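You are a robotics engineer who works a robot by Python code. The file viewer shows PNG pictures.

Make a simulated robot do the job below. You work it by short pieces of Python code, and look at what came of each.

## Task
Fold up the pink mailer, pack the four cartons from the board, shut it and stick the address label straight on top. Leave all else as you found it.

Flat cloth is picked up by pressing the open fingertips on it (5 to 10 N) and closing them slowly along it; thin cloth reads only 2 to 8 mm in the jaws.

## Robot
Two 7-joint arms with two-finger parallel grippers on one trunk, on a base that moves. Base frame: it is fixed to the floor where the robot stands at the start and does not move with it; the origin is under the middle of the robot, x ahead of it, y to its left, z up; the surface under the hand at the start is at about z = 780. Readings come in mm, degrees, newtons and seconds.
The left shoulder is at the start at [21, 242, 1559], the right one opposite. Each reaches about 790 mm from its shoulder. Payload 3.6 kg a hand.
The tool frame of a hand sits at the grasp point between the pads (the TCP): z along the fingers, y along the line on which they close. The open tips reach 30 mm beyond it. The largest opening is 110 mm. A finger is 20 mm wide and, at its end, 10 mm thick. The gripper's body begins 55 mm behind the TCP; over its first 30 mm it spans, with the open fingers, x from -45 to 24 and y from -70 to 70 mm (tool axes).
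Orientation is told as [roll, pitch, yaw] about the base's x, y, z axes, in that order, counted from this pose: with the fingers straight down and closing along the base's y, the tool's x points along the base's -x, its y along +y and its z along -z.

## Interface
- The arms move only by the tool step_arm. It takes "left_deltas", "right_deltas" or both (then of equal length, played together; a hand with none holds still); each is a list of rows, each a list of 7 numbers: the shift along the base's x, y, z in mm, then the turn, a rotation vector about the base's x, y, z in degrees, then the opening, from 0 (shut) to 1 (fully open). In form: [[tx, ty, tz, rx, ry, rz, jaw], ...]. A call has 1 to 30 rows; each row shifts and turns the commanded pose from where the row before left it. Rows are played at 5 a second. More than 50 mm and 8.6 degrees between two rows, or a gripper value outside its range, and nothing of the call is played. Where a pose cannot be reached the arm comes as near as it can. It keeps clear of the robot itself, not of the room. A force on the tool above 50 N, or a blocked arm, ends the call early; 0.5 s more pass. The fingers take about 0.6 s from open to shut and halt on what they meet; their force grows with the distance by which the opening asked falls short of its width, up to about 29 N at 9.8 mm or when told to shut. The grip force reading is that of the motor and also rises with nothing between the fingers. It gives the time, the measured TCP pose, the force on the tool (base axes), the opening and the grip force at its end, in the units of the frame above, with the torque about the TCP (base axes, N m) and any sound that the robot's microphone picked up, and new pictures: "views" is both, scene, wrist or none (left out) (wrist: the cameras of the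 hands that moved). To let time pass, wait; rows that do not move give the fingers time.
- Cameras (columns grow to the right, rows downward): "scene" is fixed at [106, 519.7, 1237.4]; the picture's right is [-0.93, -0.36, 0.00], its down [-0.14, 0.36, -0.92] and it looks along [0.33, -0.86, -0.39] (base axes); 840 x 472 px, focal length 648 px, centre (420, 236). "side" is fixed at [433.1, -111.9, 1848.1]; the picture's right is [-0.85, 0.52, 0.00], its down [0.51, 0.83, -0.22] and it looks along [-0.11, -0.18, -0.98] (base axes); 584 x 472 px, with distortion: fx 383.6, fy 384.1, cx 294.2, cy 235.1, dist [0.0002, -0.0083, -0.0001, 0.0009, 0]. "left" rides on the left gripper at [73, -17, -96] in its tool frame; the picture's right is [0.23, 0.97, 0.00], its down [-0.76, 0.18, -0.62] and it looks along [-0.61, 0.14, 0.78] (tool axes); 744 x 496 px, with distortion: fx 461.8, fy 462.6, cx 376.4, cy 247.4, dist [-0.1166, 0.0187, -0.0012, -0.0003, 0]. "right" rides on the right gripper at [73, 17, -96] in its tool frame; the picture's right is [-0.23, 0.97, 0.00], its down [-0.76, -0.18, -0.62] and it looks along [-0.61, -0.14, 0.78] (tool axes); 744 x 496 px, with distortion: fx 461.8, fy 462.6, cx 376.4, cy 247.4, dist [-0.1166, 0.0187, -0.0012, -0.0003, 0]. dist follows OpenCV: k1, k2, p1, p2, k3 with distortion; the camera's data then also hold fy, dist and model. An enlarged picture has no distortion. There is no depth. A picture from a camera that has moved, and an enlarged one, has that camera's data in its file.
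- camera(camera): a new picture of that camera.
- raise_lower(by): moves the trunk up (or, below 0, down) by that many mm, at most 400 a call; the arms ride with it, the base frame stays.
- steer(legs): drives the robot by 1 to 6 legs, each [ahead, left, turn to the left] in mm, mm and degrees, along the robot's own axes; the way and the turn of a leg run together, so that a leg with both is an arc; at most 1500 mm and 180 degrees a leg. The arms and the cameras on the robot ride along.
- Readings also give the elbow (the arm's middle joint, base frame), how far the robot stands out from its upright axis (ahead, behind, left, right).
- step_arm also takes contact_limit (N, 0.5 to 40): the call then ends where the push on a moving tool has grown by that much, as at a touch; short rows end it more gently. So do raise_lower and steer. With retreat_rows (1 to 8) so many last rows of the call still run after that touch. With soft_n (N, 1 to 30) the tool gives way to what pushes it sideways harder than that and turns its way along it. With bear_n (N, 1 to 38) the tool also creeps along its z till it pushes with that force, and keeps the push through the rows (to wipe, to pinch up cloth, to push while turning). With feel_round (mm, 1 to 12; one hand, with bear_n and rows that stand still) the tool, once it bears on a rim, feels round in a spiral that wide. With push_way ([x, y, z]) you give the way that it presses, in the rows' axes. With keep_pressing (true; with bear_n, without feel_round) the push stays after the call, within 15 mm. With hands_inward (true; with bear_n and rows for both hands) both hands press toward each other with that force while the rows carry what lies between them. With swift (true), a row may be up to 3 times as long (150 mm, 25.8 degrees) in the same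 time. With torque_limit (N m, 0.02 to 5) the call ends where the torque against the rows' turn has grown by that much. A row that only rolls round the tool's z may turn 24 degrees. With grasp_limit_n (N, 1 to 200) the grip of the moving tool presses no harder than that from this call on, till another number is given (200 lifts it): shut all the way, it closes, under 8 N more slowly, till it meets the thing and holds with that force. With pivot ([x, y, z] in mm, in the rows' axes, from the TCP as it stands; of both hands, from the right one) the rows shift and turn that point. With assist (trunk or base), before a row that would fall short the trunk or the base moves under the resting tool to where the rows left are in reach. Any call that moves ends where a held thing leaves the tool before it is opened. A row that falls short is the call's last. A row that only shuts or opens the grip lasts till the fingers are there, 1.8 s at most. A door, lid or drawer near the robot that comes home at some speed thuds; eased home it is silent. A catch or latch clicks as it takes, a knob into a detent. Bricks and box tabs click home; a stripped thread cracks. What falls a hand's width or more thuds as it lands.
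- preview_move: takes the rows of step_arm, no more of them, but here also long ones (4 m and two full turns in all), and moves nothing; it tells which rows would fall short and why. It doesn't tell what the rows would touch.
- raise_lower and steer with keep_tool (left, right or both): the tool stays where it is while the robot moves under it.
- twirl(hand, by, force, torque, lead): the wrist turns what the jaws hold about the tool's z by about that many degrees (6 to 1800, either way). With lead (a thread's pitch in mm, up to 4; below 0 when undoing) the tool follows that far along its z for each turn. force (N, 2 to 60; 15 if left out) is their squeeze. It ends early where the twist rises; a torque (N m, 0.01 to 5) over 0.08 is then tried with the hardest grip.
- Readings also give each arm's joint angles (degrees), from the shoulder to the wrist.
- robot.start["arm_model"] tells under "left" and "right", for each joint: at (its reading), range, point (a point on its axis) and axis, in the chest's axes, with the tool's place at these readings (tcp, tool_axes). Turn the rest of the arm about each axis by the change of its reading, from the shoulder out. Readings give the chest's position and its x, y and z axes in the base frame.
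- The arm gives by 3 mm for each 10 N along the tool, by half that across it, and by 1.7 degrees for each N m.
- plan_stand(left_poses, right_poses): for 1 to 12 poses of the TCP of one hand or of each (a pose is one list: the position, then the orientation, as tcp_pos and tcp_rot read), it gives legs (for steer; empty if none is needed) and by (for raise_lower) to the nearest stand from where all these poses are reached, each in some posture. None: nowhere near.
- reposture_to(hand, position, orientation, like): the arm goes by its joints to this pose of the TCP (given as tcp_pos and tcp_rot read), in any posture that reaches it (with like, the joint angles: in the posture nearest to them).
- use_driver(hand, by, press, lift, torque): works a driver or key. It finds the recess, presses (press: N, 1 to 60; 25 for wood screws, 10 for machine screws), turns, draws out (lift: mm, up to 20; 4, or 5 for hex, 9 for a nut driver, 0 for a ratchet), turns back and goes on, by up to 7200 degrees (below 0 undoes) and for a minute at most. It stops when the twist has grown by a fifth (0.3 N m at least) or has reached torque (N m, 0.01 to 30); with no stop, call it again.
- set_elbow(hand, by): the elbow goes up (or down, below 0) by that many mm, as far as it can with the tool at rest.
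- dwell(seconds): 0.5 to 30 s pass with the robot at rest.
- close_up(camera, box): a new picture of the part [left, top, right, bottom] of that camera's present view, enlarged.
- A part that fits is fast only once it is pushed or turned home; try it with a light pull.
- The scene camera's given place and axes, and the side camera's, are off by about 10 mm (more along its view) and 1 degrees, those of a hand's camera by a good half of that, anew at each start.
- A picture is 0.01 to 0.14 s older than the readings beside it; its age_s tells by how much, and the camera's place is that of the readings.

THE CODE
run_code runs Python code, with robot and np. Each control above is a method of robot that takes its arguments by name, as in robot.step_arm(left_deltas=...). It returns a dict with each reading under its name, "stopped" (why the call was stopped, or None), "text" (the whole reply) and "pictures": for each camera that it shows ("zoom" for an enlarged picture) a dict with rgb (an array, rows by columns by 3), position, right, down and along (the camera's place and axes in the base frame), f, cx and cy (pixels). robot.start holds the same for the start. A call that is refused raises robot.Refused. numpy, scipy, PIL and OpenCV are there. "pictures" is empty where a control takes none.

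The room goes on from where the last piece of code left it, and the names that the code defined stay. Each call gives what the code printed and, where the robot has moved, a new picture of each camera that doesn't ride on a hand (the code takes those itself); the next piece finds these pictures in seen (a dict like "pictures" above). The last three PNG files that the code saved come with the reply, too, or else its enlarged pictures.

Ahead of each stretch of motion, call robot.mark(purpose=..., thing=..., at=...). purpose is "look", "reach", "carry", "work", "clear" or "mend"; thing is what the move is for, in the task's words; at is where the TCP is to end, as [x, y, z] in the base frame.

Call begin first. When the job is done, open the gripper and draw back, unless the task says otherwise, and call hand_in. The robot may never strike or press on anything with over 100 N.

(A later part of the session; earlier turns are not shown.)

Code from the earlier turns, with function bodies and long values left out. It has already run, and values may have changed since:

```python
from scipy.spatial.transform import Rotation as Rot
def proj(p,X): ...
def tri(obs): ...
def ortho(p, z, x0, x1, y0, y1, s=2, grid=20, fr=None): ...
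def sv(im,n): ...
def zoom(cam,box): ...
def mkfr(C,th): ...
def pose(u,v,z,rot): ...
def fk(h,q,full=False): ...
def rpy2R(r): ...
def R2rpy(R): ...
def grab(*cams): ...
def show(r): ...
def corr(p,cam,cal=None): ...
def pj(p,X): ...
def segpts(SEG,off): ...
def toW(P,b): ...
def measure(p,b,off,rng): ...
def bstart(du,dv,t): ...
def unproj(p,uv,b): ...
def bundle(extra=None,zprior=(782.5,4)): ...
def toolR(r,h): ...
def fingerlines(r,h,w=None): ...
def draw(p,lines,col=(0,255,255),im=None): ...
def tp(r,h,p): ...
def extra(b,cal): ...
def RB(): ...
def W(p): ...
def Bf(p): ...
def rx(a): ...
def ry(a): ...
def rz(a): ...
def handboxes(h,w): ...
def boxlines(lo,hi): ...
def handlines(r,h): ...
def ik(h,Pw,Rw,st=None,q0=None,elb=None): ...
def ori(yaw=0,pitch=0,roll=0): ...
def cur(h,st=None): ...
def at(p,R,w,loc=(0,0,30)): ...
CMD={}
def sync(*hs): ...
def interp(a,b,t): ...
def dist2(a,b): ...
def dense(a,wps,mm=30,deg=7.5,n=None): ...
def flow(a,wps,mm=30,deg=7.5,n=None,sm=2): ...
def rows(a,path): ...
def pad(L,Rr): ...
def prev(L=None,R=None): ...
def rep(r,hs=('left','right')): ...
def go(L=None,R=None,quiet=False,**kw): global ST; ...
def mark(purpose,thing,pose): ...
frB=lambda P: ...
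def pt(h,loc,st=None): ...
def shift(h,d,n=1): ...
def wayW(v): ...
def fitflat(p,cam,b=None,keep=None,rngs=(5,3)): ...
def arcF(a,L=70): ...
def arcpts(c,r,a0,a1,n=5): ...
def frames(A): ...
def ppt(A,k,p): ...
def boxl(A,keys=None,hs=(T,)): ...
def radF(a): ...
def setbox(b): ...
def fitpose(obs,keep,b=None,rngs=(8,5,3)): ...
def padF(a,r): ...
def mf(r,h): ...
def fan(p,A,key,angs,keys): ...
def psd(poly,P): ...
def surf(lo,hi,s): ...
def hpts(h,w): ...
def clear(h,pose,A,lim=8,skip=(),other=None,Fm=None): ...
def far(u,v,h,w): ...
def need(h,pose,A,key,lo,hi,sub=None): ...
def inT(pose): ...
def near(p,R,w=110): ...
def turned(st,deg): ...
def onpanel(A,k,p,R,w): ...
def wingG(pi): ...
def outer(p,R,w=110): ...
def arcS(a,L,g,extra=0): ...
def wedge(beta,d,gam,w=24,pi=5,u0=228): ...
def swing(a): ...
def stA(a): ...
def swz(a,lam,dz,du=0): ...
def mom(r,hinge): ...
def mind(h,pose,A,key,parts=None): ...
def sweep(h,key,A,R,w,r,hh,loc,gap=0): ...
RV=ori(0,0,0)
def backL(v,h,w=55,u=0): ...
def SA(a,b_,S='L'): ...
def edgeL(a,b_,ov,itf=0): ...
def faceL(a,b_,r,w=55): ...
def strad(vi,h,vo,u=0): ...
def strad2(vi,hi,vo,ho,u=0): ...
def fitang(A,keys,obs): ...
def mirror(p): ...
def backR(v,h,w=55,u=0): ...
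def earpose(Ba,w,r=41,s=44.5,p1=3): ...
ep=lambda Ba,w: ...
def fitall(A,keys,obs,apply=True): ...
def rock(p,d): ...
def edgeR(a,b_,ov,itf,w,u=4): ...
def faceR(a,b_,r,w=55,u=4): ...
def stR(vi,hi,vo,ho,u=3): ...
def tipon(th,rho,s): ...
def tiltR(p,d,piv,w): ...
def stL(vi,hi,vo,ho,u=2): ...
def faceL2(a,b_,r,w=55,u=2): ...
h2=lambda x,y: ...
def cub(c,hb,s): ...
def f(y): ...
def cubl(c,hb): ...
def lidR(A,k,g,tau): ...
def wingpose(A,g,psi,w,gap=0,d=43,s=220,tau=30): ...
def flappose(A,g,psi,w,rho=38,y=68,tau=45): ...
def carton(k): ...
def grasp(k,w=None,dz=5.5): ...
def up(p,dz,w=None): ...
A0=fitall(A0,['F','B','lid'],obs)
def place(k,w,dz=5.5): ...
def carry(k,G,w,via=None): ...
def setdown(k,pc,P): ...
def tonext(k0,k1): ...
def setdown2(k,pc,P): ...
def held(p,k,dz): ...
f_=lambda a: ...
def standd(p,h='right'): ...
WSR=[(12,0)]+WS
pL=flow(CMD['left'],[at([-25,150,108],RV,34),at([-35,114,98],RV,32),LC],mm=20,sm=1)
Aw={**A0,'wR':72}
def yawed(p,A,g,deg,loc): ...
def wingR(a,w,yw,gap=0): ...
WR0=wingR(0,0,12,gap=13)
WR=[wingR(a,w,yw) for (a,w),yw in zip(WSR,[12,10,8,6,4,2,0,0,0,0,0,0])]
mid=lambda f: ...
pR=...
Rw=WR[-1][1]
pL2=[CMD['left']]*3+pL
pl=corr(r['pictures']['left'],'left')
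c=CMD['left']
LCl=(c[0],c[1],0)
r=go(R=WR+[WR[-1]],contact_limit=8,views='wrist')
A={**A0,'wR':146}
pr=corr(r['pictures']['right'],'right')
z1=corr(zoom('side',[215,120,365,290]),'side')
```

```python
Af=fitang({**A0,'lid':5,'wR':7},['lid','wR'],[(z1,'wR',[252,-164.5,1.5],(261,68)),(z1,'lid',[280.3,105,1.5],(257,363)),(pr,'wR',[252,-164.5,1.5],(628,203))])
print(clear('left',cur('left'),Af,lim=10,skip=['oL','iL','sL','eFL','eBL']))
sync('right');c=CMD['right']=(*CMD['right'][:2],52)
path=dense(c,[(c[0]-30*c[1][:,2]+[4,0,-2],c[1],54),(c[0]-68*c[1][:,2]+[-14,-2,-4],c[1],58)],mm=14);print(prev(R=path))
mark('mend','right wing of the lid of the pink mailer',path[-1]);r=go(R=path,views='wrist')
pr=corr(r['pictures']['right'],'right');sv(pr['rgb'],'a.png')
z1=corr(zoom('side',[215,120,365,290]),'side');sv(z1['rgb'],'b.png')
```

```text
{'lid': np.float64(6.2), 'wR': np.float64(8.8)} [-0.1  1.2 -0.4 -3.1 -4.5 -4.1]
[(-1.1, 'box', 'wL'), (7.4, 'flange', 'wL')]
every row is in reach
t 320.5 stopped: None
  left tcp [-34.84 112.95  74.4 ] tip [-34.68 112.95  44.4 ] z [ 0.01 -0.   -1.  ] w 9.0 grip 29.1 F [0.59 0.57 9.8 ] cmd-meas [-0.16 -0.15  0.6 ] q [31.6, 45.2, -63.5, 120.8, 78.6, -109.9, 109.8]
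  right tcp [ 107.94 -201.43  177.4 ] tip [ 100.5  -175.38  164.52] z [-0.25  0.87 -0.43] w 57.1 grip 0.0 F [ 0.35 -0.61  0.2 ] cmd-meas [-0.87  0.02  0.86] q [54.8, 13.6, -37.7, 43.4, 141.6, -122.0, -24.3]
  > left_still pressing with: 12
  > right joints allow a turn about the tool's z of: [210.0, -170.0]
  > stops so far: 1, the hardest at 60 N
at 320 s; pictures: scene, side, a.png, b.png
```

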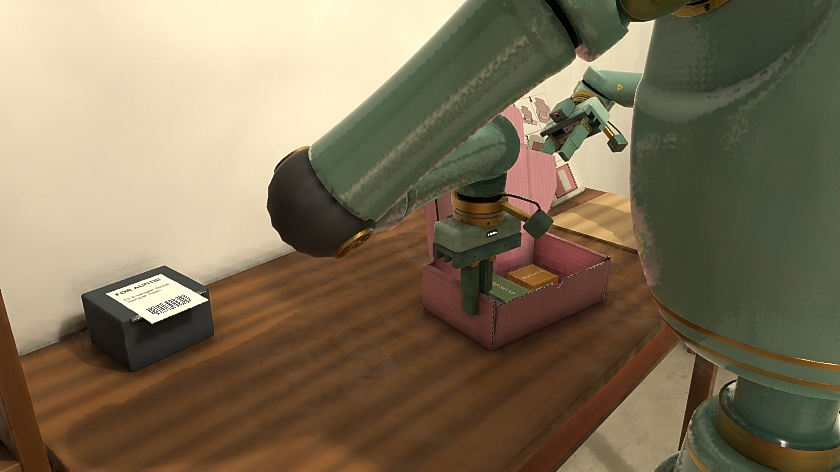

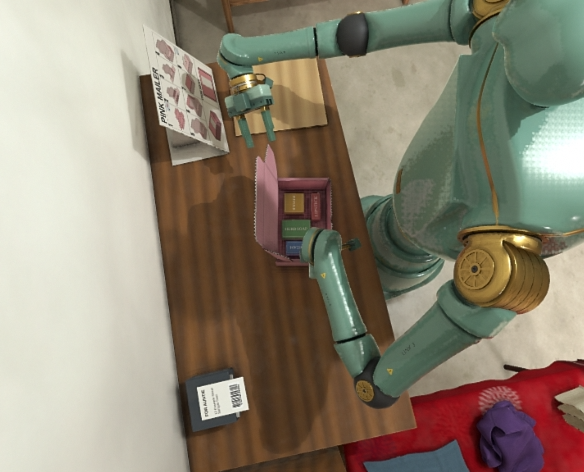

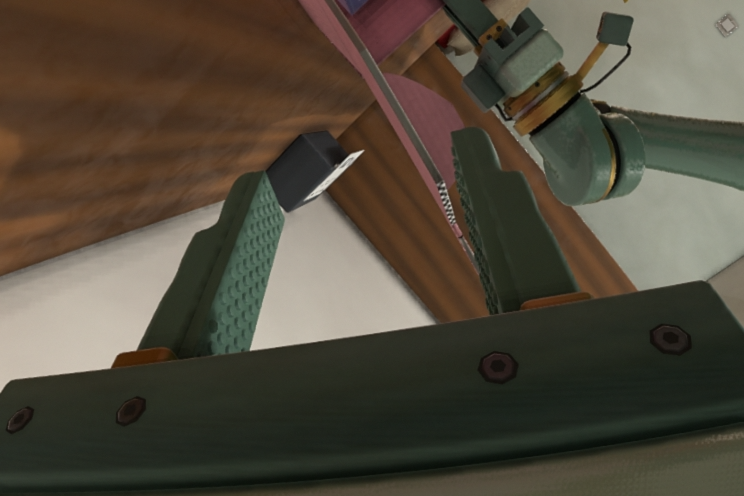

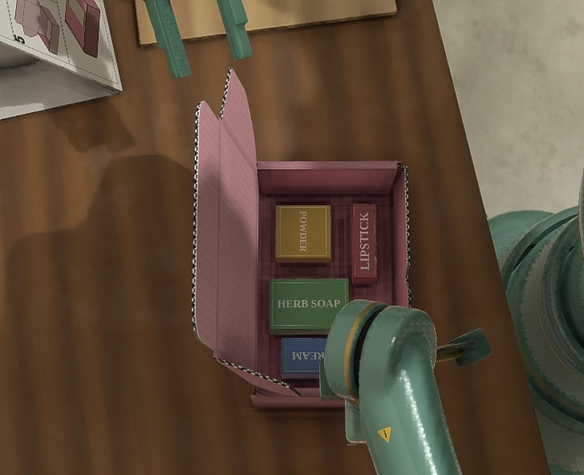

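```python
obs=[(z1,'sR',[69,-189,0],(258,165)),(z1,'sR',[-69,-189,0],(397,166)),(z1,'F',[-140.8,-113,1.5],(408,165)),(z1,'sL',[69,189,0],(254,398)),(z1,'lid',[280.3,105,1.5],(217,358)),(z1,'lid',[280.3,-105,1.5],(219,118)),(z1,'wR',[252,-164.5,1.5],(231,69)),(z1,'wL',[252,164.5,1.5],(283,390)),(z1,'wL',[202,164.5,1.5],(302,394)),(pr,'wR',[252,-164.5,1.5],(441,182))]
A0=fitall({**A0,'lid':-7},['lid','wR','wL'],obs)
sv(draw(z1,boxl(A0)),'b.png');sv(draw(pr,boxl(A0,['lid','wR','wL','flap'])),'a.png');print(pt('left',(0,0,30)))
def wpinch(A,psi,w,d=33,s=226,tau=36):
    B_={**A,'wR':psi};return at(ppt(B_,'wR',[s,-(105+d),1.5]),lidR(B_,'wR',-1,tau),w)
c=CMD['right'];W0=wpinch(A0,8,40);W0=(W0[0]-frames(A0)['lid'][0][:,2]*6,W0[1],40)
pa=dense(c,[(W0[0]-36*W0[1][:,2],W0[1],46),W0],mm=16)
for p in pa: print((p[0]+30*p[1][:,2]).round(0),clear('right',p,A0,lim=12))
tw=[wpinch(A0,a,0) for a in (12,20,28,36,44,52,60,68,76,84)]
for a,p in zip((12,20,28,36,44,52,60,68,76,84),tw): print(a,(p[0]+30*p[1][:,2]).round(0),clear('right',p,{**A0,'wR':a},lim=15,skip=['wR'],other=cur('left')))
print(prev(R=pa+tw))
```

```text
shift [-3.5  0.5  0. ] turn -1.25 {'lid': np.float64(-8.0), 'wR': np.float64(1.7), 'wL': np.float64(69.7)} res mm [-0.7  1.1  0.9 -0.3 -0.6  0.9  1.7 -4.3 -1.   1.1  0.3 -0.2 -1.1 -1.1  5.3 -1.8 -2.2  2.2  1.2 -0.1]
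[-33.65 111.69  44.4 ]
[ 102. -172.  168.] [(9.2, 'tipp', 'wR')]
[  97. -170.  171.] []
[  92. -168.  173.] []
[  88. -167.  177.] []
[  88. -157.  169.] []
[  88. -147.  162.] []
[  88. -138.  155.] []
12 [  80. -137.  156.] []
20 [  76. -136.  157.] []
28 [  71. -134.  158.] []
36 [  68. -132.  159.] []
44 [  64. -129.  159.] []
52 [  61. -125.  160.] []
60 [  59. -122.  160.] []
68 [  57. -117.  160.] []
76 [  55. -113.  161.] []
84 [  54. -108.  161.] []
every row is in reach
at 320 s; pictures: scene, side, b.png, a.png
```

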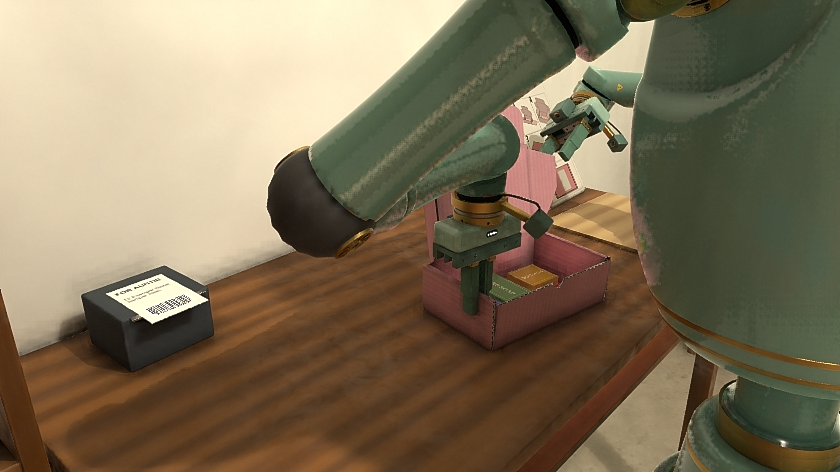

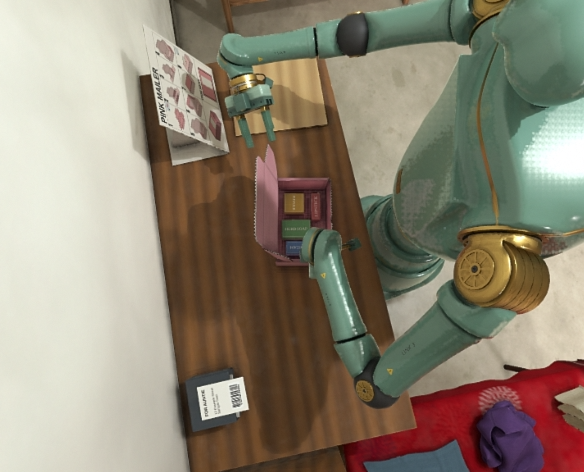

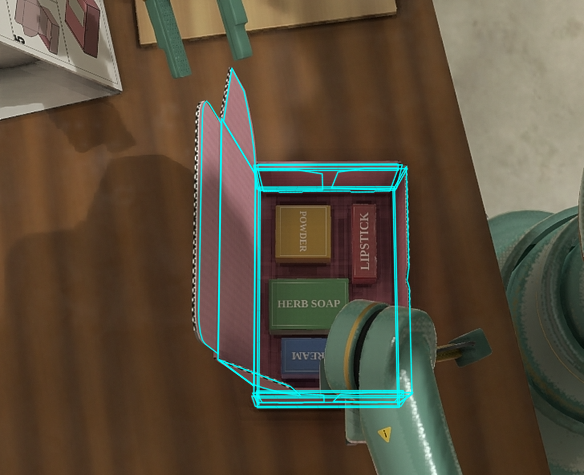

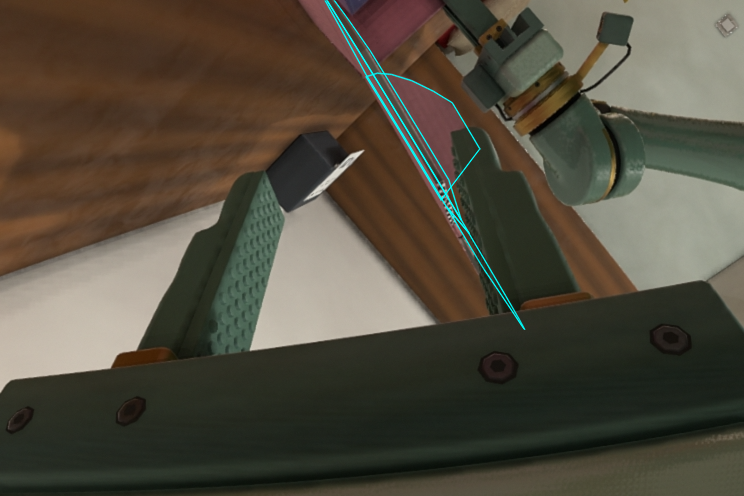

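```python
mark('reach','right wing of the lid of the pink mailer',W0);r=go(R=pa+[wpinch(A0,6,0)]*2,quiet=True);print(r['stopped'],r['right_width'],r['right_grasp_force'])
if not r['stopped']:
    mark('work','right wing of the lid of the pink mailer',tw[-2]);r=go(R=tw[:-1],contact_limit=12,views='wrist')
    print(RB().T@np.array(r['right_wrist_torque']))
    A={**A0,'wR':76}
    pr=corr(r['pictures']['right'],'right');sv(draw(pr,boxl(A,['lid','wR','flap','B','oR'])),'a.png')
    z1=corr(zoom('side',[215,120,365,290]),'side');sv(draw(z1,boxl(A)),'b.png')
```

```text
None 2.3 28.8
t 325.8 stopped: None
  left tcp [-33.75 111.61  74.3 ] tip [-33.59 111.45  44.3 ] z [ 0.01 -0.01 -1.  ] w 9.0 grip 29.5 F [ 0.1  1.  11.4] cmd-meas [-0.21 -0.07  0.7 ] q [31.5, 45.1, -63.5, 120.7, 78.5, -109.8, 109.9]
  right tcp [  36.13 -119.46  181.  ] tip [  56.63 -113.45  159.93] z [ 0.68  0.2  -0.7 ] w 2.3 grip 28.8 F [ 1.24 -0.88  2.4 ] cmd-meas [-1.28  0.6   0.83] q [9.3, 4.7, -37.4, 122.9, 24.9, -95.3, 45.7]
  > left_still pressing with: 12
  > right joints allow a turn about the tool's z of: [20.0, -330.0]
  > stops so far: 1, the hardest at 60 N
[ 0.03 -0.12  0.03]
at 326 s; pictures: scene, side, a.png, b.png
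```

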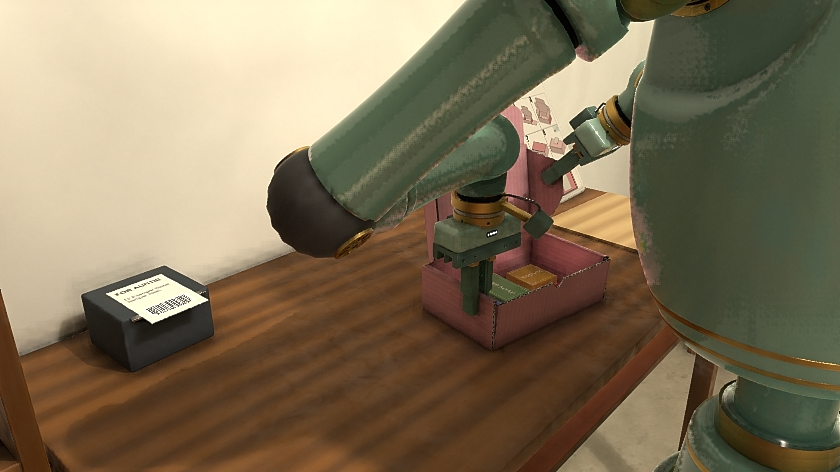

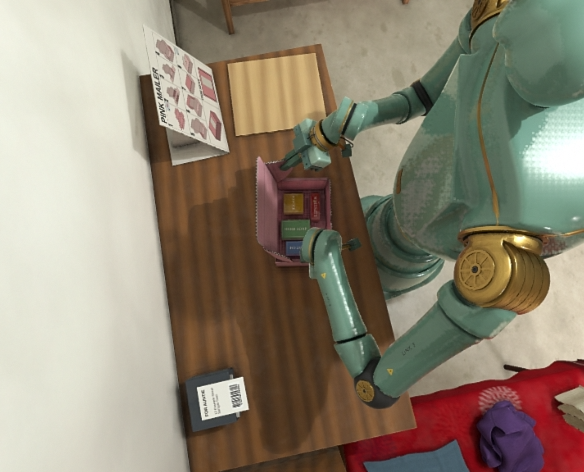

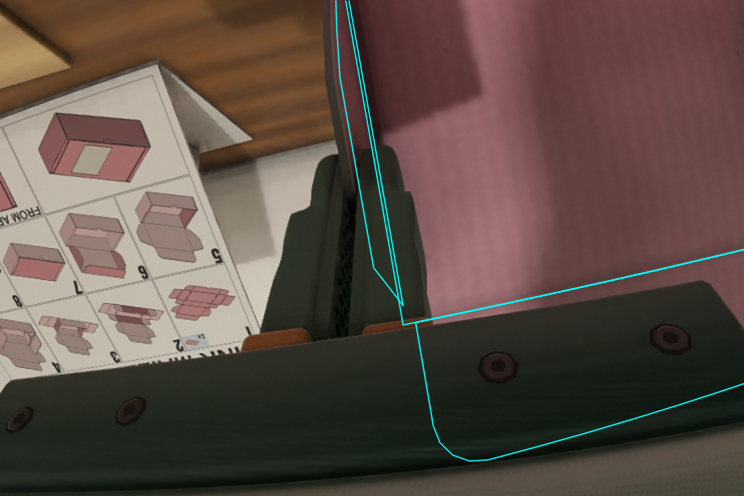

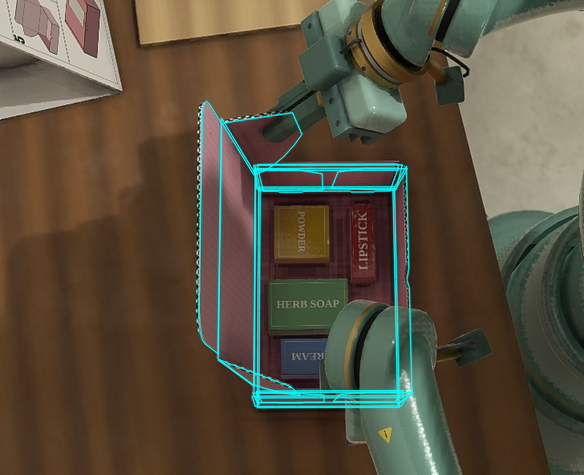

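```python
tw2=[wpinch(A0,a,0) for a in (83,90,96)]
Ar={**A0,'wR':42}
b1=wpinch(A0,84,14);b2=wpinch(A0,66,24,d=42);b3=wpinch(A0,52,24,d=76,s=245)
S0=wingpose(A0,-1,42,20,gap=9,d=45)
pb=flow(tw2[-1],[b1,b2,b3,(S0[0]-34*S0[1][:,2]+[-4,0,0],interp(b3,S0,.7)[1],20),(S0[0]-12*S0[1][:,2],S0[1],20),S0],mm=16,sm=1)
for p in pb: print((p[0]+30*p[1][:,2]).round(0),round(p[2]),clear('right',p,Ar,lim=7,other=cur('left')))
t=prev(R=tw2+pb);print(t, len(pb))
```

```text
[  54. -106.  161.] 8 []
[  53. -111.  161.] 15 [(2.5, 'tipm', 'wR')]
[  52. -116.  161.] 20 [(-1.4, 'tipm', 'wR'), (4.1, 'finm', 'wR')]
[  48. -123.  163.] 23 [(-1.5, 'tipm', 'wR'), (3.5, 'finm', 'wR')]
[  43. -132.  169.] 24 [(-1.4, 'tipm', 'wR')]
[  37. -143.  177.] 24 [(0.9, 'tipm', 'wR')]
[  36. -152.  180.] 24 []
[  44. -158.  178.] 23 []
[  54. -164.  172.] 22 [(3.2, 'tipp', 'wR')]
[  64. -170.  167.] 22 [(4.7, 'tipp', 'wR')]
[  74. -176.  162.] 21 []
[  81. -179.  157.] 20 []
[  83. -175.  153.] 20 []
[  82. -165.  148.] 20 []
[  80. -153.  142.] 20 []
every row is in reach 15
at 326 s; pictures: scene, side
```

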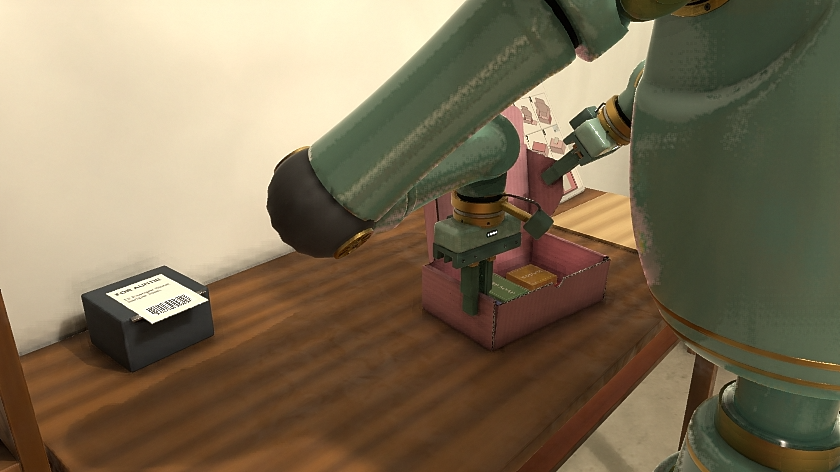

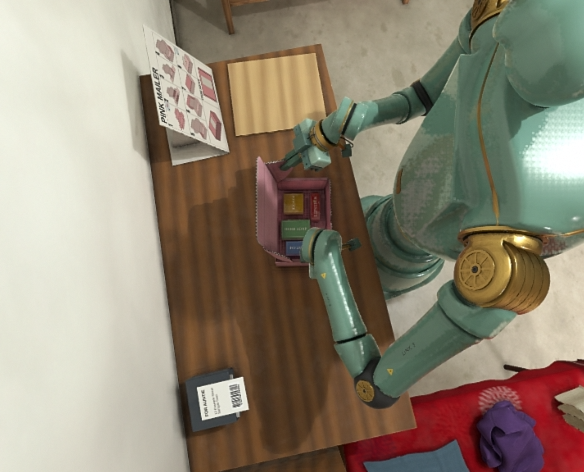

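```python
b3=wpinch(A0,52,22,d=85,s=242)
pb=flow(tw2[-1],[b1,b2,b3,(S0[0]-42*S0[1][:,2]+[-4,0,-4],interp(b3,S0,.7)[1],20),(S0[0]-24*S0[1][:,2],S0[1],20)],mm=17,sm=1)
print([x for x in (clear('right',p,Ar,lim=7) for p in pb[6:]) if x])
r=go(R=tw2,quiet=True);mark('reach','right wing of the lid of the pink mailer',S0);r=go(R=pb,views='wrist')
pr=corr(r['pictures']['right'],'right');sv(draw(pr,boxl(Ar,['lid','wR','flap','B','oR'])),'a.png')
z1=corr(zoom('side',[215,120,365,290]),'side');sv(draw(z1,boxl(Ar)),'b.png');sv(z1['rgb'],'c.png')
```

```text
[]
t 330.7 stopped: None
  left tcp [-33.84 111.56  74.3 ] tip [-33.68 111.45  44.3 ] z [ 0.01 -0.   -1.  ] w 8.9 grip 29.3 F [ 1.01  0.85 10.3 ] cmd-meas [-0.12 -0.02  0.7 ] q [31.6, 45.1, -63.5, 120.7, 78.5, -109.8, 110.0]
  right tcp [  84.77 -200.48  166.3 ] tip [  82.34 -174.49  151.53] z [-0.08  0.87 -0.49] w 20.6 grip 0.0 F [-0.78 -1.41 -0.2 ] cmd-meas [-0.46  0.76  1.94] q [43.2, 26.2, -40.9, 71.9, 131.5, -97.2, -43.7]
  > left_still pressing with: 12
  > right joints allow a turn about the tool's z of: [240.0, -160.0]
  > stops so far: 1, the hardest at 60 N
at 331 s; pictures: scene, side, a.png, b.png, c.png
```

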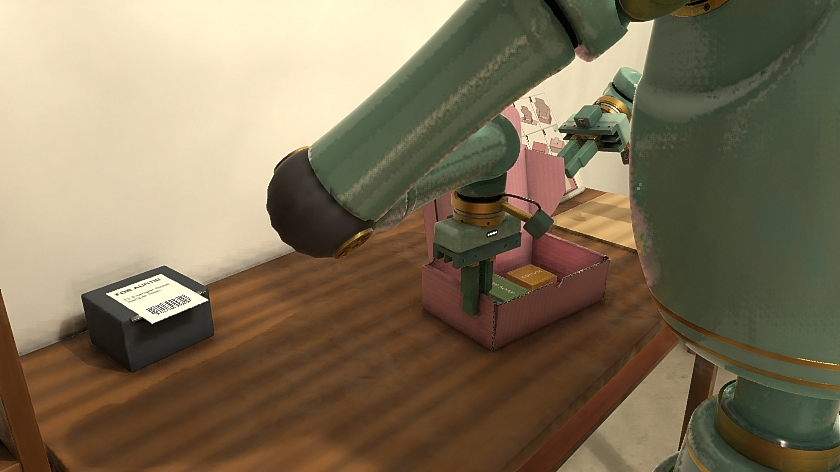

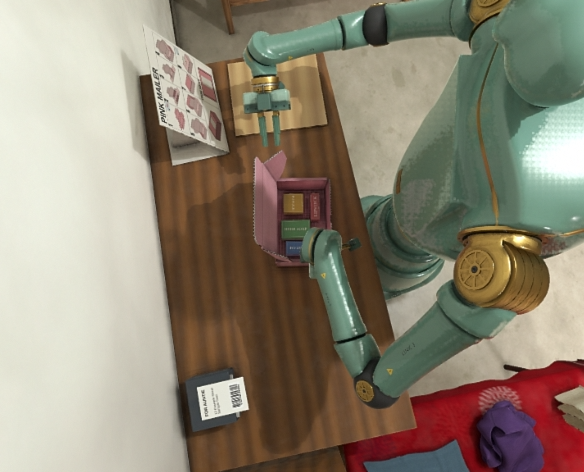

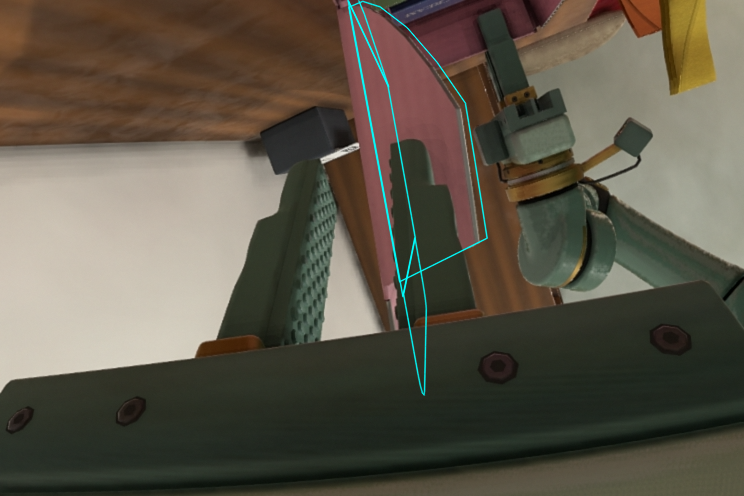

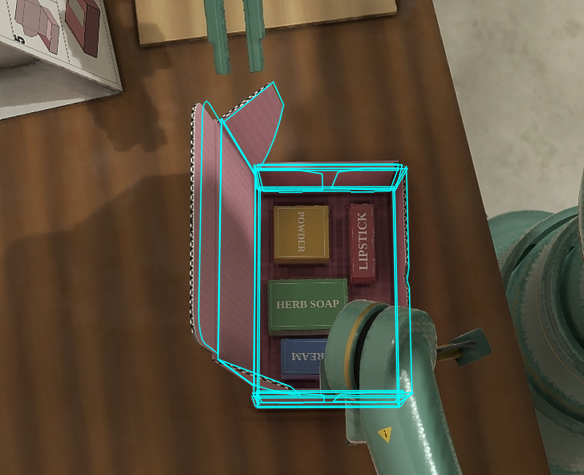

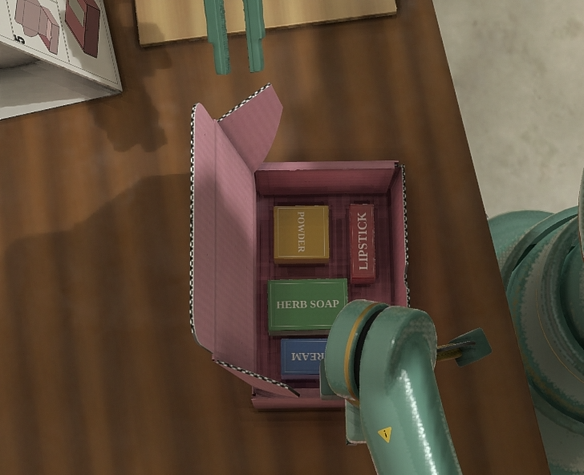

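```python
A0.update(lid=-9,wR=41)
WS2=[(42,24),(53,30),(65,39),(77,47),(90,52),(102,53),(114,48),(126,41),(137,34),(147,27)]
WR=[wingpose(A0,-1,a,w,d=44) for a,w in WS2]
path=dense(CMD['right'],[WR[0]],mm=16)+WR[1:];t=prev(R=path);print(t)
if t.startswith('every'):
    mark('work','right wing of the lid of the pink mailer',WR[-1]);r=go(R=path+[path[-1]],contact_limit=8,views='wrist')
    A={**A0,'wR':147}
    pr=corr(r['pictures']['right'],'right');sv(draw(pr,boxl(A,['lid','wR','flap'])),'a.png')
    z1=corr(zoom('side',[215,120,365,290]),'side');sv(draw(z1,boxl(A)),'b.png');sv(z1['rgb'],'c.png')
```

```text
every row is in reach
t 335.3 stopped: None
  left tcp [-33.94 111.73  74.2 ] tip [-33.79 111.73  44.2 ] z [ 0.01  0.   -1.  ] w 8.9 grip 29.3 F [-1.47  1.45 11.3 ] cmd-meas [-0.02 -0.19  0.8 ] q [31.5, 45.2, -63.5, 120.8, 78.5, -109.9, 110.5]
  right tcp [  77.72 -103.73  156.6 ] tip [ 74.8  -77.74 141.91] z [-0.1   0.87 -0.49] w 25.4 grip 1.6 F [ 0.78 -3.39  1.  ] cmd-meas [0.52 1.55 0.65] q [42.0, 16.8, -45.0, 73.8, 120.7, -88.3, -40.0]
  > left_still pressing with: 12
  > right joints allow a turn about the tool's z of: [240.0, -140.0]
  > stops so far: 1, the hardest at 60 N
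at 335 s; pictures: scene, side, a.png, b.png, c.png
```

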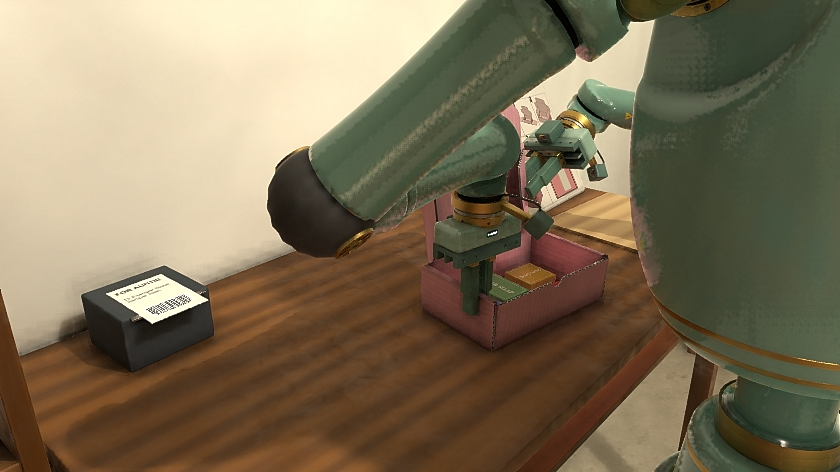

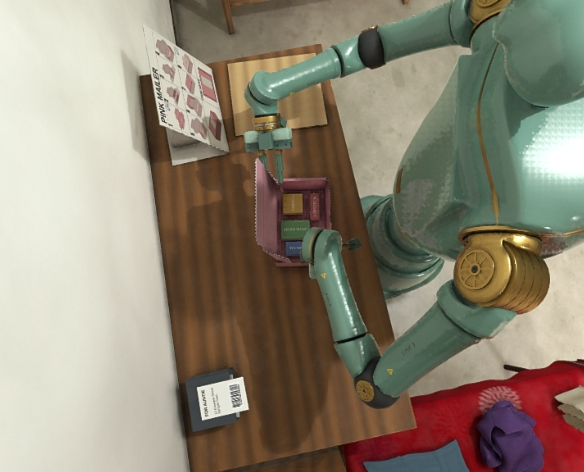

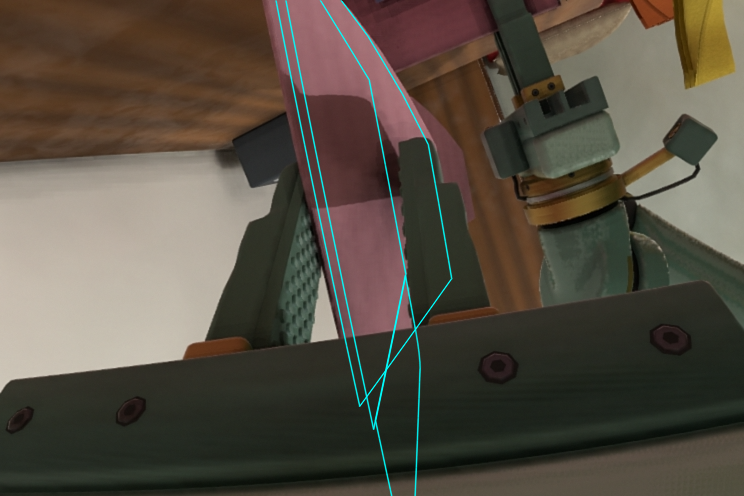

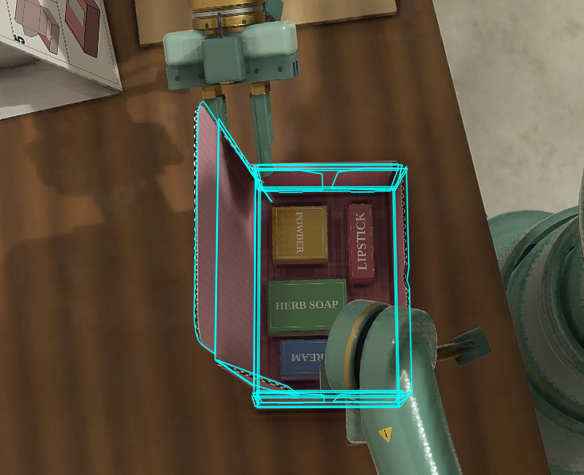

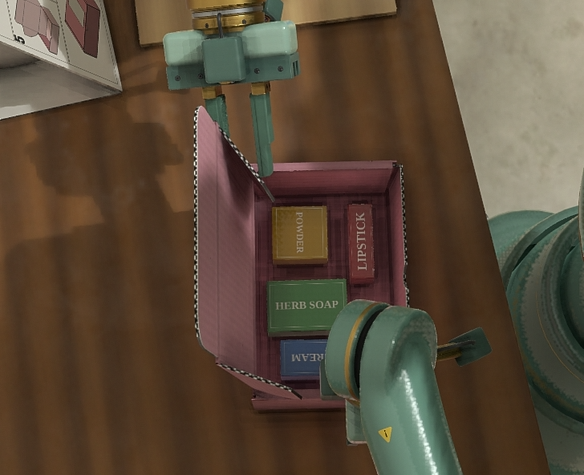

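```python
A0.update(wR=72);c=CMD['right']
F0=flappose(A0,-1,6,40);F0=(F0[0]-frames(A0)['lid'][0][:,2]*5,F0[1],40);F1=(F0[0]-46*F0[1][:,2],F0[1],42)
pa=flow(c,[(c[0]-28*c[1][:,2]+[-4,0,0],c[1],44),(c[0]-68*c[1][:,2]+[-4,0,2],c[1],44),(F1[0]+[0,-22,-18],interp(c,F1,.8)[1],42),F1],mm=24,sm=1)
for p in pa+[F0]: print((p[0]+30*p[1][:,2]).round(0),round(p[2]),clear('right',p,A0,lim=9),standd(p))
angs=(12,20,28,36,44,52,60,68,76,84,91,98,104);tw=[flappose(A0,-1,a,0) for a in angs]
print([x for x in (clear('right',(p[0],p[1],3),{**A0,'flap':a},lim=8,skip=['flap'],other=cur('left')) for a,p in zip(angs,tw)) if x],[x for x in (clear('left',cur('left'),{**A0,'flap':a},lim=12,skip=['oL','iL','sL','eFL','eBL']) for a in angs) if x])
t=prev(R=pa+[F0]+tw);print(t)
if t.startswith('every'):
    mark('reach','tuck flap of the lid of the pink mailer',F0);r=go(R=pa,views='wrist')
    pr=corr(r['pictures']['right'],'right');sv(draw(pr,boxl(A0,['lid','wR','flap','wL'])),'a.png')
    z1=corr(zoom('side',[215,120,365,290]),'side');sv(draw(z1,boxl(A0)),'b.png');sv(z1['rgb'],'c.png')
```

```text
[ 75. -95. 153.] 38 [(-1.4, 'finp', 'wR'), (-1.4, 'tipp', 'wR'), (4.6, 'tipm', 'lid'), (5.7, 'tipm', 'wR'), (7.7, 'finm', 'wR'), (8.1, 'finm', 'lid')] 127
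[  76. -113.  164.] 43 [(-1.5, 'tipp', 'wR'), (6.6, 'tipm', 'lid'), (6.8, 'finp', 'wR'), (7.1, 'tipm', 'wR')] 128
[  78. -127.  177.] 44 [(0.3, 'tipp', 'wR')] 130
[  83. -131.  193.] 44 [] 132
[  90. -130.  211.] 43 [] 135
[  97. -126.  230.] 43 [] 137
[ 103. -122.  248.] 42 [] 141
[ 107. -114.  264.] 42 [] 149
[ 108. -101.  278.] 42 [] 162
[106. -68. 245.] 40 [] 154
[] []
every row is in reach
t 337.4 stopped: None
  left tcp [-33.94 111.73  74.2 ] tip [-33.84 111.62  44.2 ] z [ 0. -0. -1.] w 8.9 grip 28.9 F [ 0.26  0.16 10.5 ] cmd-meas [-0.02 -0.19  0.8 ] q [31.5, 45.1, -63.5, 120.8, 78.5, -109.8, 110.2]
  right tcp [ 111.83 -121.48  297.4 ] tip [ 110.11 -100.28  276.24] z [-0.06  0.71 -0.71] w 42.6 grip 0.0 F [-0.38 -0.35  0.8 ] cmd-meas [-1.72 -0.26  1.62] q [63.4, 21.4, -51.6, 84.6, 123.4, -98.7, -15.7]
  > left_still pressing with: 12
  > right joints allow a turn about the tool's z of: [220.0, -180.0]
  > stops so far: 1, the hardest at 60 N
at 337 s; pictures: scene, side, a.png, b.png, c.png
```

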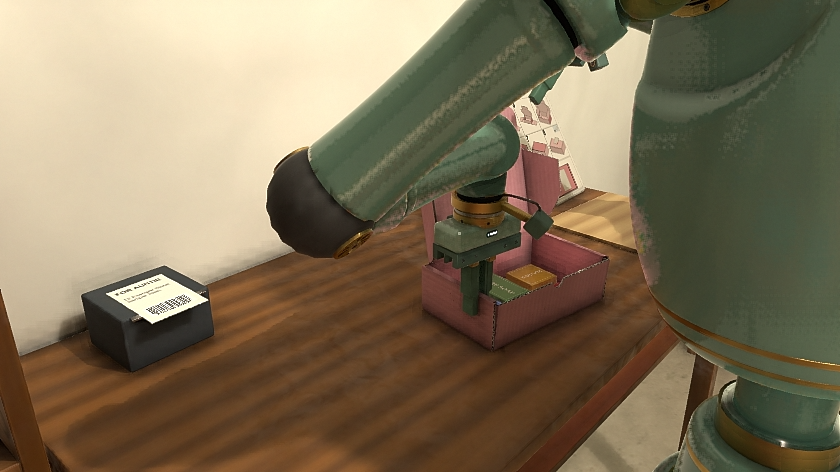

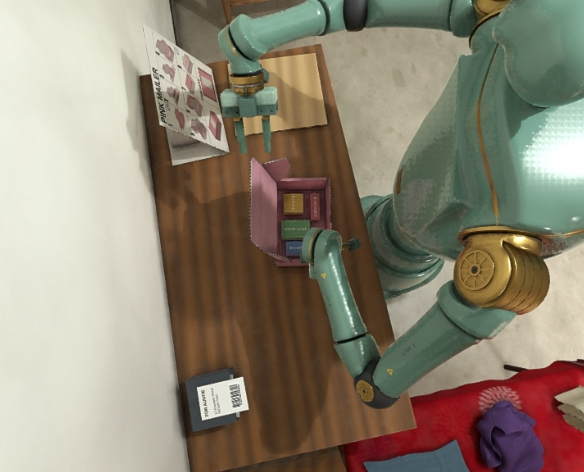

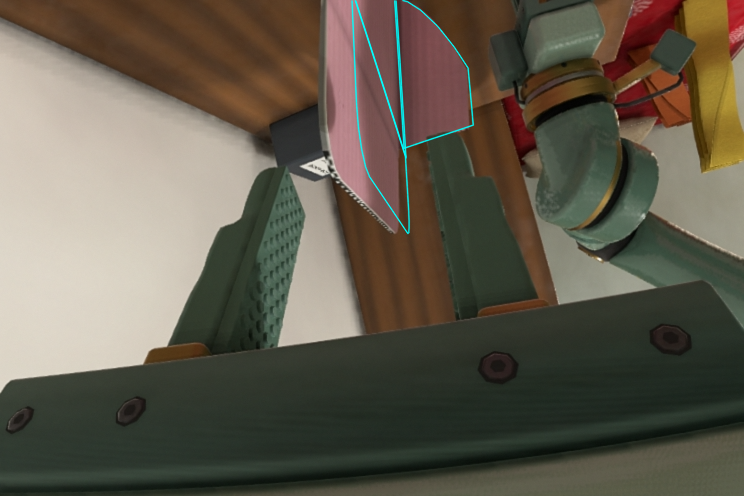

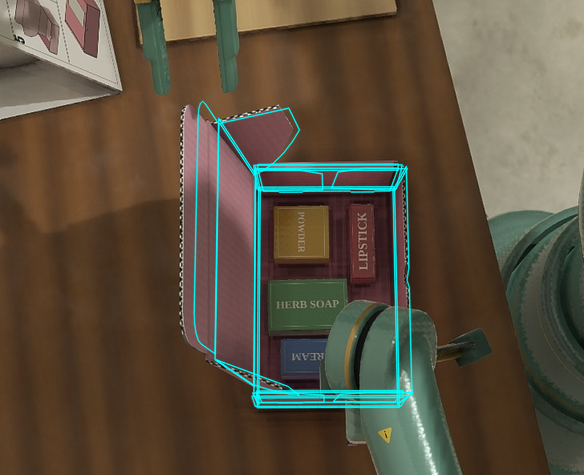

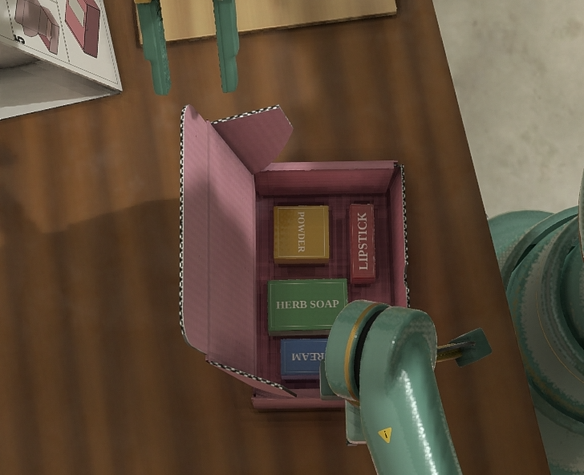

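```python
A0=fitang(A0,['lid','wR','wL'],[(z1,'lid',[280.3,105,1.5],(208,360)),(z1,'lid',[280.3,-105,1.5],(210,123)),(z1,'wR',[252,-164.5,1.5],(279,108)),(z1,'wL',[252,164.5,1.5],(276,390)),(z1,'wL',[202,164.5,1.5],(296,396))])
F0=flappose(A0,-1,6,36);F0=(F0[0]-frames(A0)['lid'][0][:,2]*5,F0[1],36)
tw=[flappose(A0,-1,a,0) for a in angs];F2=flappose(A0,-1,4,0)
pa=dense(CMD['right'],[F0],mm=16)+[F2,F2]
print([x for x in (clear('right',p,A0,lim=7) for p in pa[:-2]) if x]);t=prev(R=pa+tw);print(t)
if t.startswith('every'):
    r=go(R=pa,quiet=True);print(r['stopped'],r['right_width'],r['right_grasp_force'],RB().T@np.array(r['right_ft_force']))
    if not r['stopped'] and r['right_width']>1:
        mark('work','tuck flap of the lid of the pink mailer',tw[-1]);r=go(R=tw,contact_limit=12,views='wrist');print(RB().T@np.array(r['right_wrist_torque']))
        A={**A0,'flap':104}
        pr=corr(r['pictures']['right'],'right');sv(draw(pr,boxl(A,['lid','wR','flap','wL'])),'a.png')
        z1=corr(zoom('side',[215,120,365,290]),'side');sv(draw(z1,boxl(A)),'b.png')
```

```text
{'lid': np.float64(-11.8), 'wR': np.float64(73.6), 'wL': np.float64(68.4)} [-3.2 -0.2 -1.1 -4.3  2.7 -0.8  3.1 -1.1 -2.4  1.5]
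[]
every row is in reach
None 2.3 29.4 [ 0.76 -5.28  4.7 ]
t 343.1 stopped: None
  left tcp [-33.91 111.86  74.1 ] tip [-33.75 111.87  44.1 ] z [ 0.01  0.   -1.  ] w 8.9 grip 29.5 F [ 0.65  0.28 10.3 ] cmd-meas [-0.05 -0.33  0.9 ] q [31.6, 45.2, -63.5, 120.7, 78.6, -109.9, 110.4]
  right tcp [ 44.54 -91.74 206.6 ] tip [ 65.66 -70.44 207.12] z [0.7  0.71 0.02] w 2.2 grip 28.6 F [ 0.16 -3.53  5.6 ] cmd-meas [ 1.02  2.53 -0.32] q [16.9, 29.4, -51.9, 108.7, 36.7, -1.6, -99.0]
  > left_still pressing with: 12
  > right joints allow a turn about the tool's z of: [320.0, -250.0]
  > stops so far: 1, the hardest at 60 N
[ 0.02 -0.08  0.07]
at 343 s; pictures: scene, side, a.png, b.png
```

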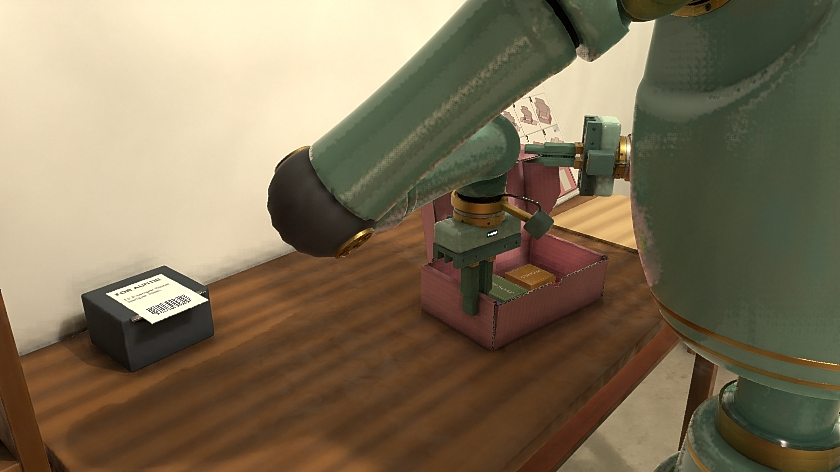

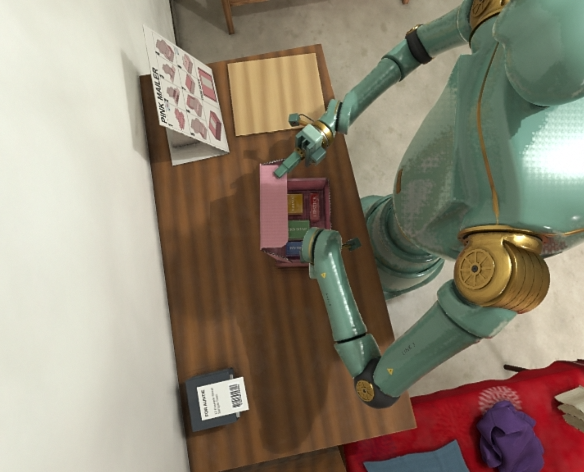

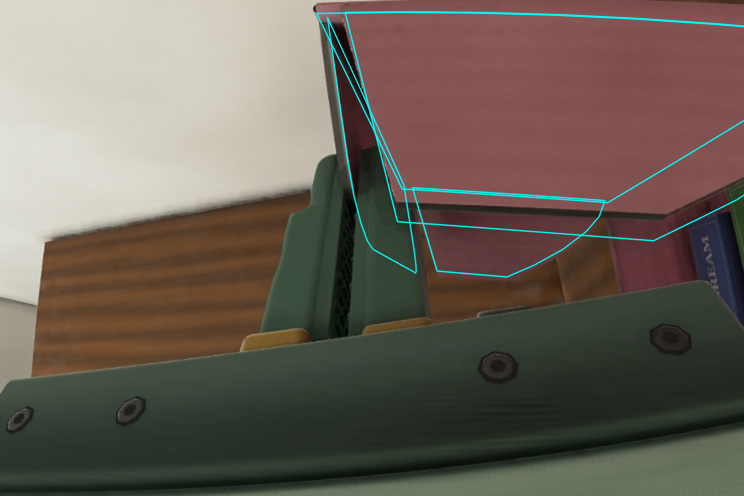

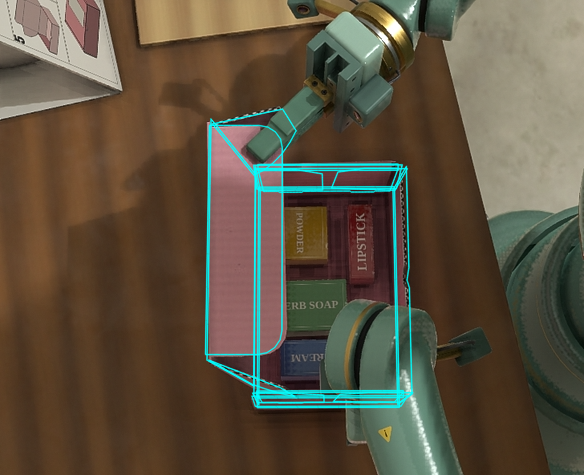

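```python
A0.update(wR=70,wL=69,flap=104)
def LA(phi,psi,**k):
    "phi: the lid's rise above level"
    w=float(np.interp(phi,[60,64,68,72],[88,85,79,70]))
    return {**A0,'lid':180-phi-A0['B'],'flap':psi,'wL':w,'wR':w,**k}
phi0=180-A0['B']-A0['lid'];print(phi0)
phis=[97,90,83,77,72,68,64,60,55,50,46]
low=[flappose(LA(f,104-(phi0-f)),-1,104-(phi0-f),0) for f in phis]
RLs=ori(0,-25,-30)
def stoppose(gap,v=35,h=35,w=64):
    p=at([100,v,h],RLs,w);X=np.vstack([hpts('left',w)[k] for k in('tipp','tipm')])@p[1].T+p[0];return (p[0]-[X[:,0].min()-(73.5+gap),0,0],p[1],w)
LS=stoppose(1.5);print('stop tips',LS[0]+LS[1]@[0,32,30],LS[0]+LS[1]@[0,-32,30])
m=cur('left');cl=(m[0]+[0,0,-3.3],m[1],0)
pL=[(m[0],m[1],30)];pL+=flow(pL[0],[at([-34,114,94],RV,30),at([-25,185,102],ori(0,-4,-16),36),at([50,205,92],ori(0,-14,-26),50),at([122,160,68],RLs,64),stoppose(26,v=60,h=42),stoppose(7)],mm=28,sm=1)
n0=5;pR=[CMD['right']]*n0+low;pL_,pR_=pad(pL,pR)
for i,(l,r_) in enumerate(zip(pL_,pR_)):
    f=([phi0]*n0+phis+[phis[-1]]*9)[i];A=LA(f,104-(phi0-f))
    print(i,round(f),(l[0]+30*l[1][:,2]).round(0),clear('left',l,A,lim=12,other=r_),(r_[0]+30*r_[1][:,2]).round(0),clear('right',(r_[0],r_[1],3),A,lim=6,skip=['flap']))
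old=CMD['left'];CMD['left']=cl;print(prev(pL+[LS],pR));CMD['left']=old
```

```text
103.2408963982753
stop tips [84.06 62.71 19.  ] [84.06  7.29 51.  ]
0 103 [-34. 112.  44.] [(9.1, 'finp', 'oL'), (9.1, 'tipp', 'oL'), (10.5, 'finp', 'sL'), (10.7, 'tipp', 'sL'), (10.9, 'finm', 'iL'), (10.9, 'tipm', 'iL')] [ 67. -68. 207.] []
1 103 [-34. 114.  71.] [(8.7, 'tipm', 'iL'), (10.2, 'tipm', 'sL'), (11.7, 'tipp', 'oL')] [ 67. -68. 207.] []
2 103 [-33. 124.  89.] [] [ 67. -68. 207.] []
3 103 [-30. 143.  97.] [] [ 67. -68. 207.] []
4 103 [-25. 167.  99.] [] [ 67. -68. 207.] []
5 97 [-14. 184. 100.] [] [ 52. -68. 209.] []
6 90 [  7. 193.  98.] [] [ 35. -68. 210.] []
7 83 [ 32. 199.  94.] [] [ 18. -68. 209.] []
8 77 [ 55. 198.  89.] [] [  3. -68. 207.] []
9 72 [ 77. 188.  83.] [] [ -8. -68. 203.] []
10 68 [ 99. 175.  76.] [] [-18. -68. 200.] []
11 64 [114. 158.  69.] [] [-27. -68. 196.] []
12 60 [118. 135.  62.] [] [-35. -68. 192.] []
13 55 [115. 109.  55.] [] [-45. -68. 185.] []
14 50 [111.  83.  48.] [] [-55. -68. 178.] []
15 46 [103.  58.  41.] [] [-62. -68. 171.] []
16 46 [90. 35. 35.] [(6.5, 'tipm', 'B'), (7.5, 'tipp', 'B'), (10.3, 'tipp', 'table'), (11.8, 'tipm', 'lid')] [-62. -68. 171.] []
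every row is in reach
at 343 s; pictures: scene, side
```

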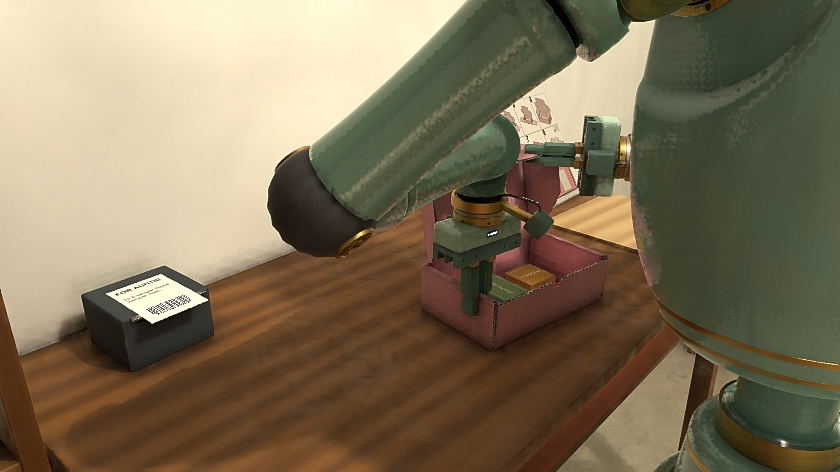

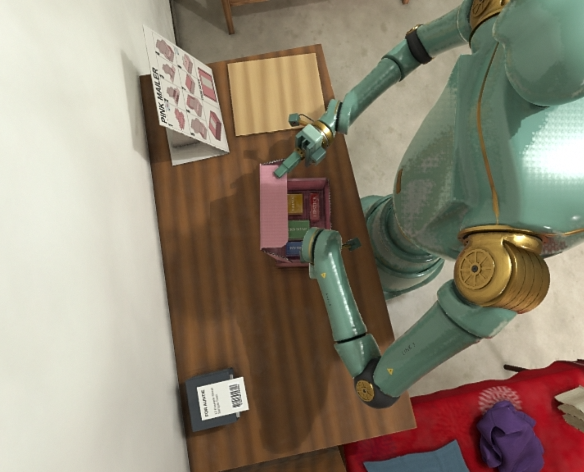

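```python
CMD['left']=cl
mark('work','lid of the pink mailer',low[-1]);r=go(pL[:11],[CMD['right']]*6+low[:4],quiet=True);print(r['stopped'],RB().T@np.array(r['right_ft_force']))
if not r['stopped']:
    r=go(R=low[4:8],contact_limit=10,views='wrist');print(RB().T@np.array(r['right_wrist_torque']))
A=LA(60,104-(phi0-60))
z2=corr(zoom('scene',[380,130,640,360]),'scene');sv(draw(z2,boxl(A,['F','B','lid','flap','wR','wL','oL','oR'])),'a.png');sv(z2['rgb'],'c.png')
z1=corr(zoom('side',[235,140,365,290]),'side');sv(draw(z1,boxl(A)),'b.png')
```

```text
None [-0.59 -0.95  2.2 ]
t 348.2 stopped: stopped in row 4 (right hand): the force on the tool changed by as much as was asked; the commanded pose now lies on the row's line, as far along as the tool got
  left tcp [108.25 187.2   99.  ] tip [ 97.16 173.82  74.54] z [-0.37 -0.45 -0.82] w 59.1 grip 0.0 F [-0.25  0.79  0.7 ] cmd-meas [1.22 0.78 1.21] q [45.9, 44.1, -51.4, 69.9, 127.8, -108.3, 51.4]
  right tcp [-50.98 -89.27 196.3 ] tip [-29.67 -68.18 197.29] z [0.71 0.7  0.03] w 2.2 grip 29.2 F [ 0.95 -1.18  3.8 ] cmd-meas [-5.37  0.05 -5.04] q [-2.6, 32.1, -47.4, 120.2, 26.5, 1.4, -103.5]
  > right joints allow a turn about the tool's z of: [330.0, -170.0]
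  > stops so far: 1, the hardest at 60 N
  > stopped in row 4 (right hand): the force on the tool changed by as much as was asked; the commanded pose now lies on the row's line, as far along as the tool got
[ 0.01 -0.15 -0.06]
at 348 s; pictures: scene, side, a.png, c.png, b.png
```

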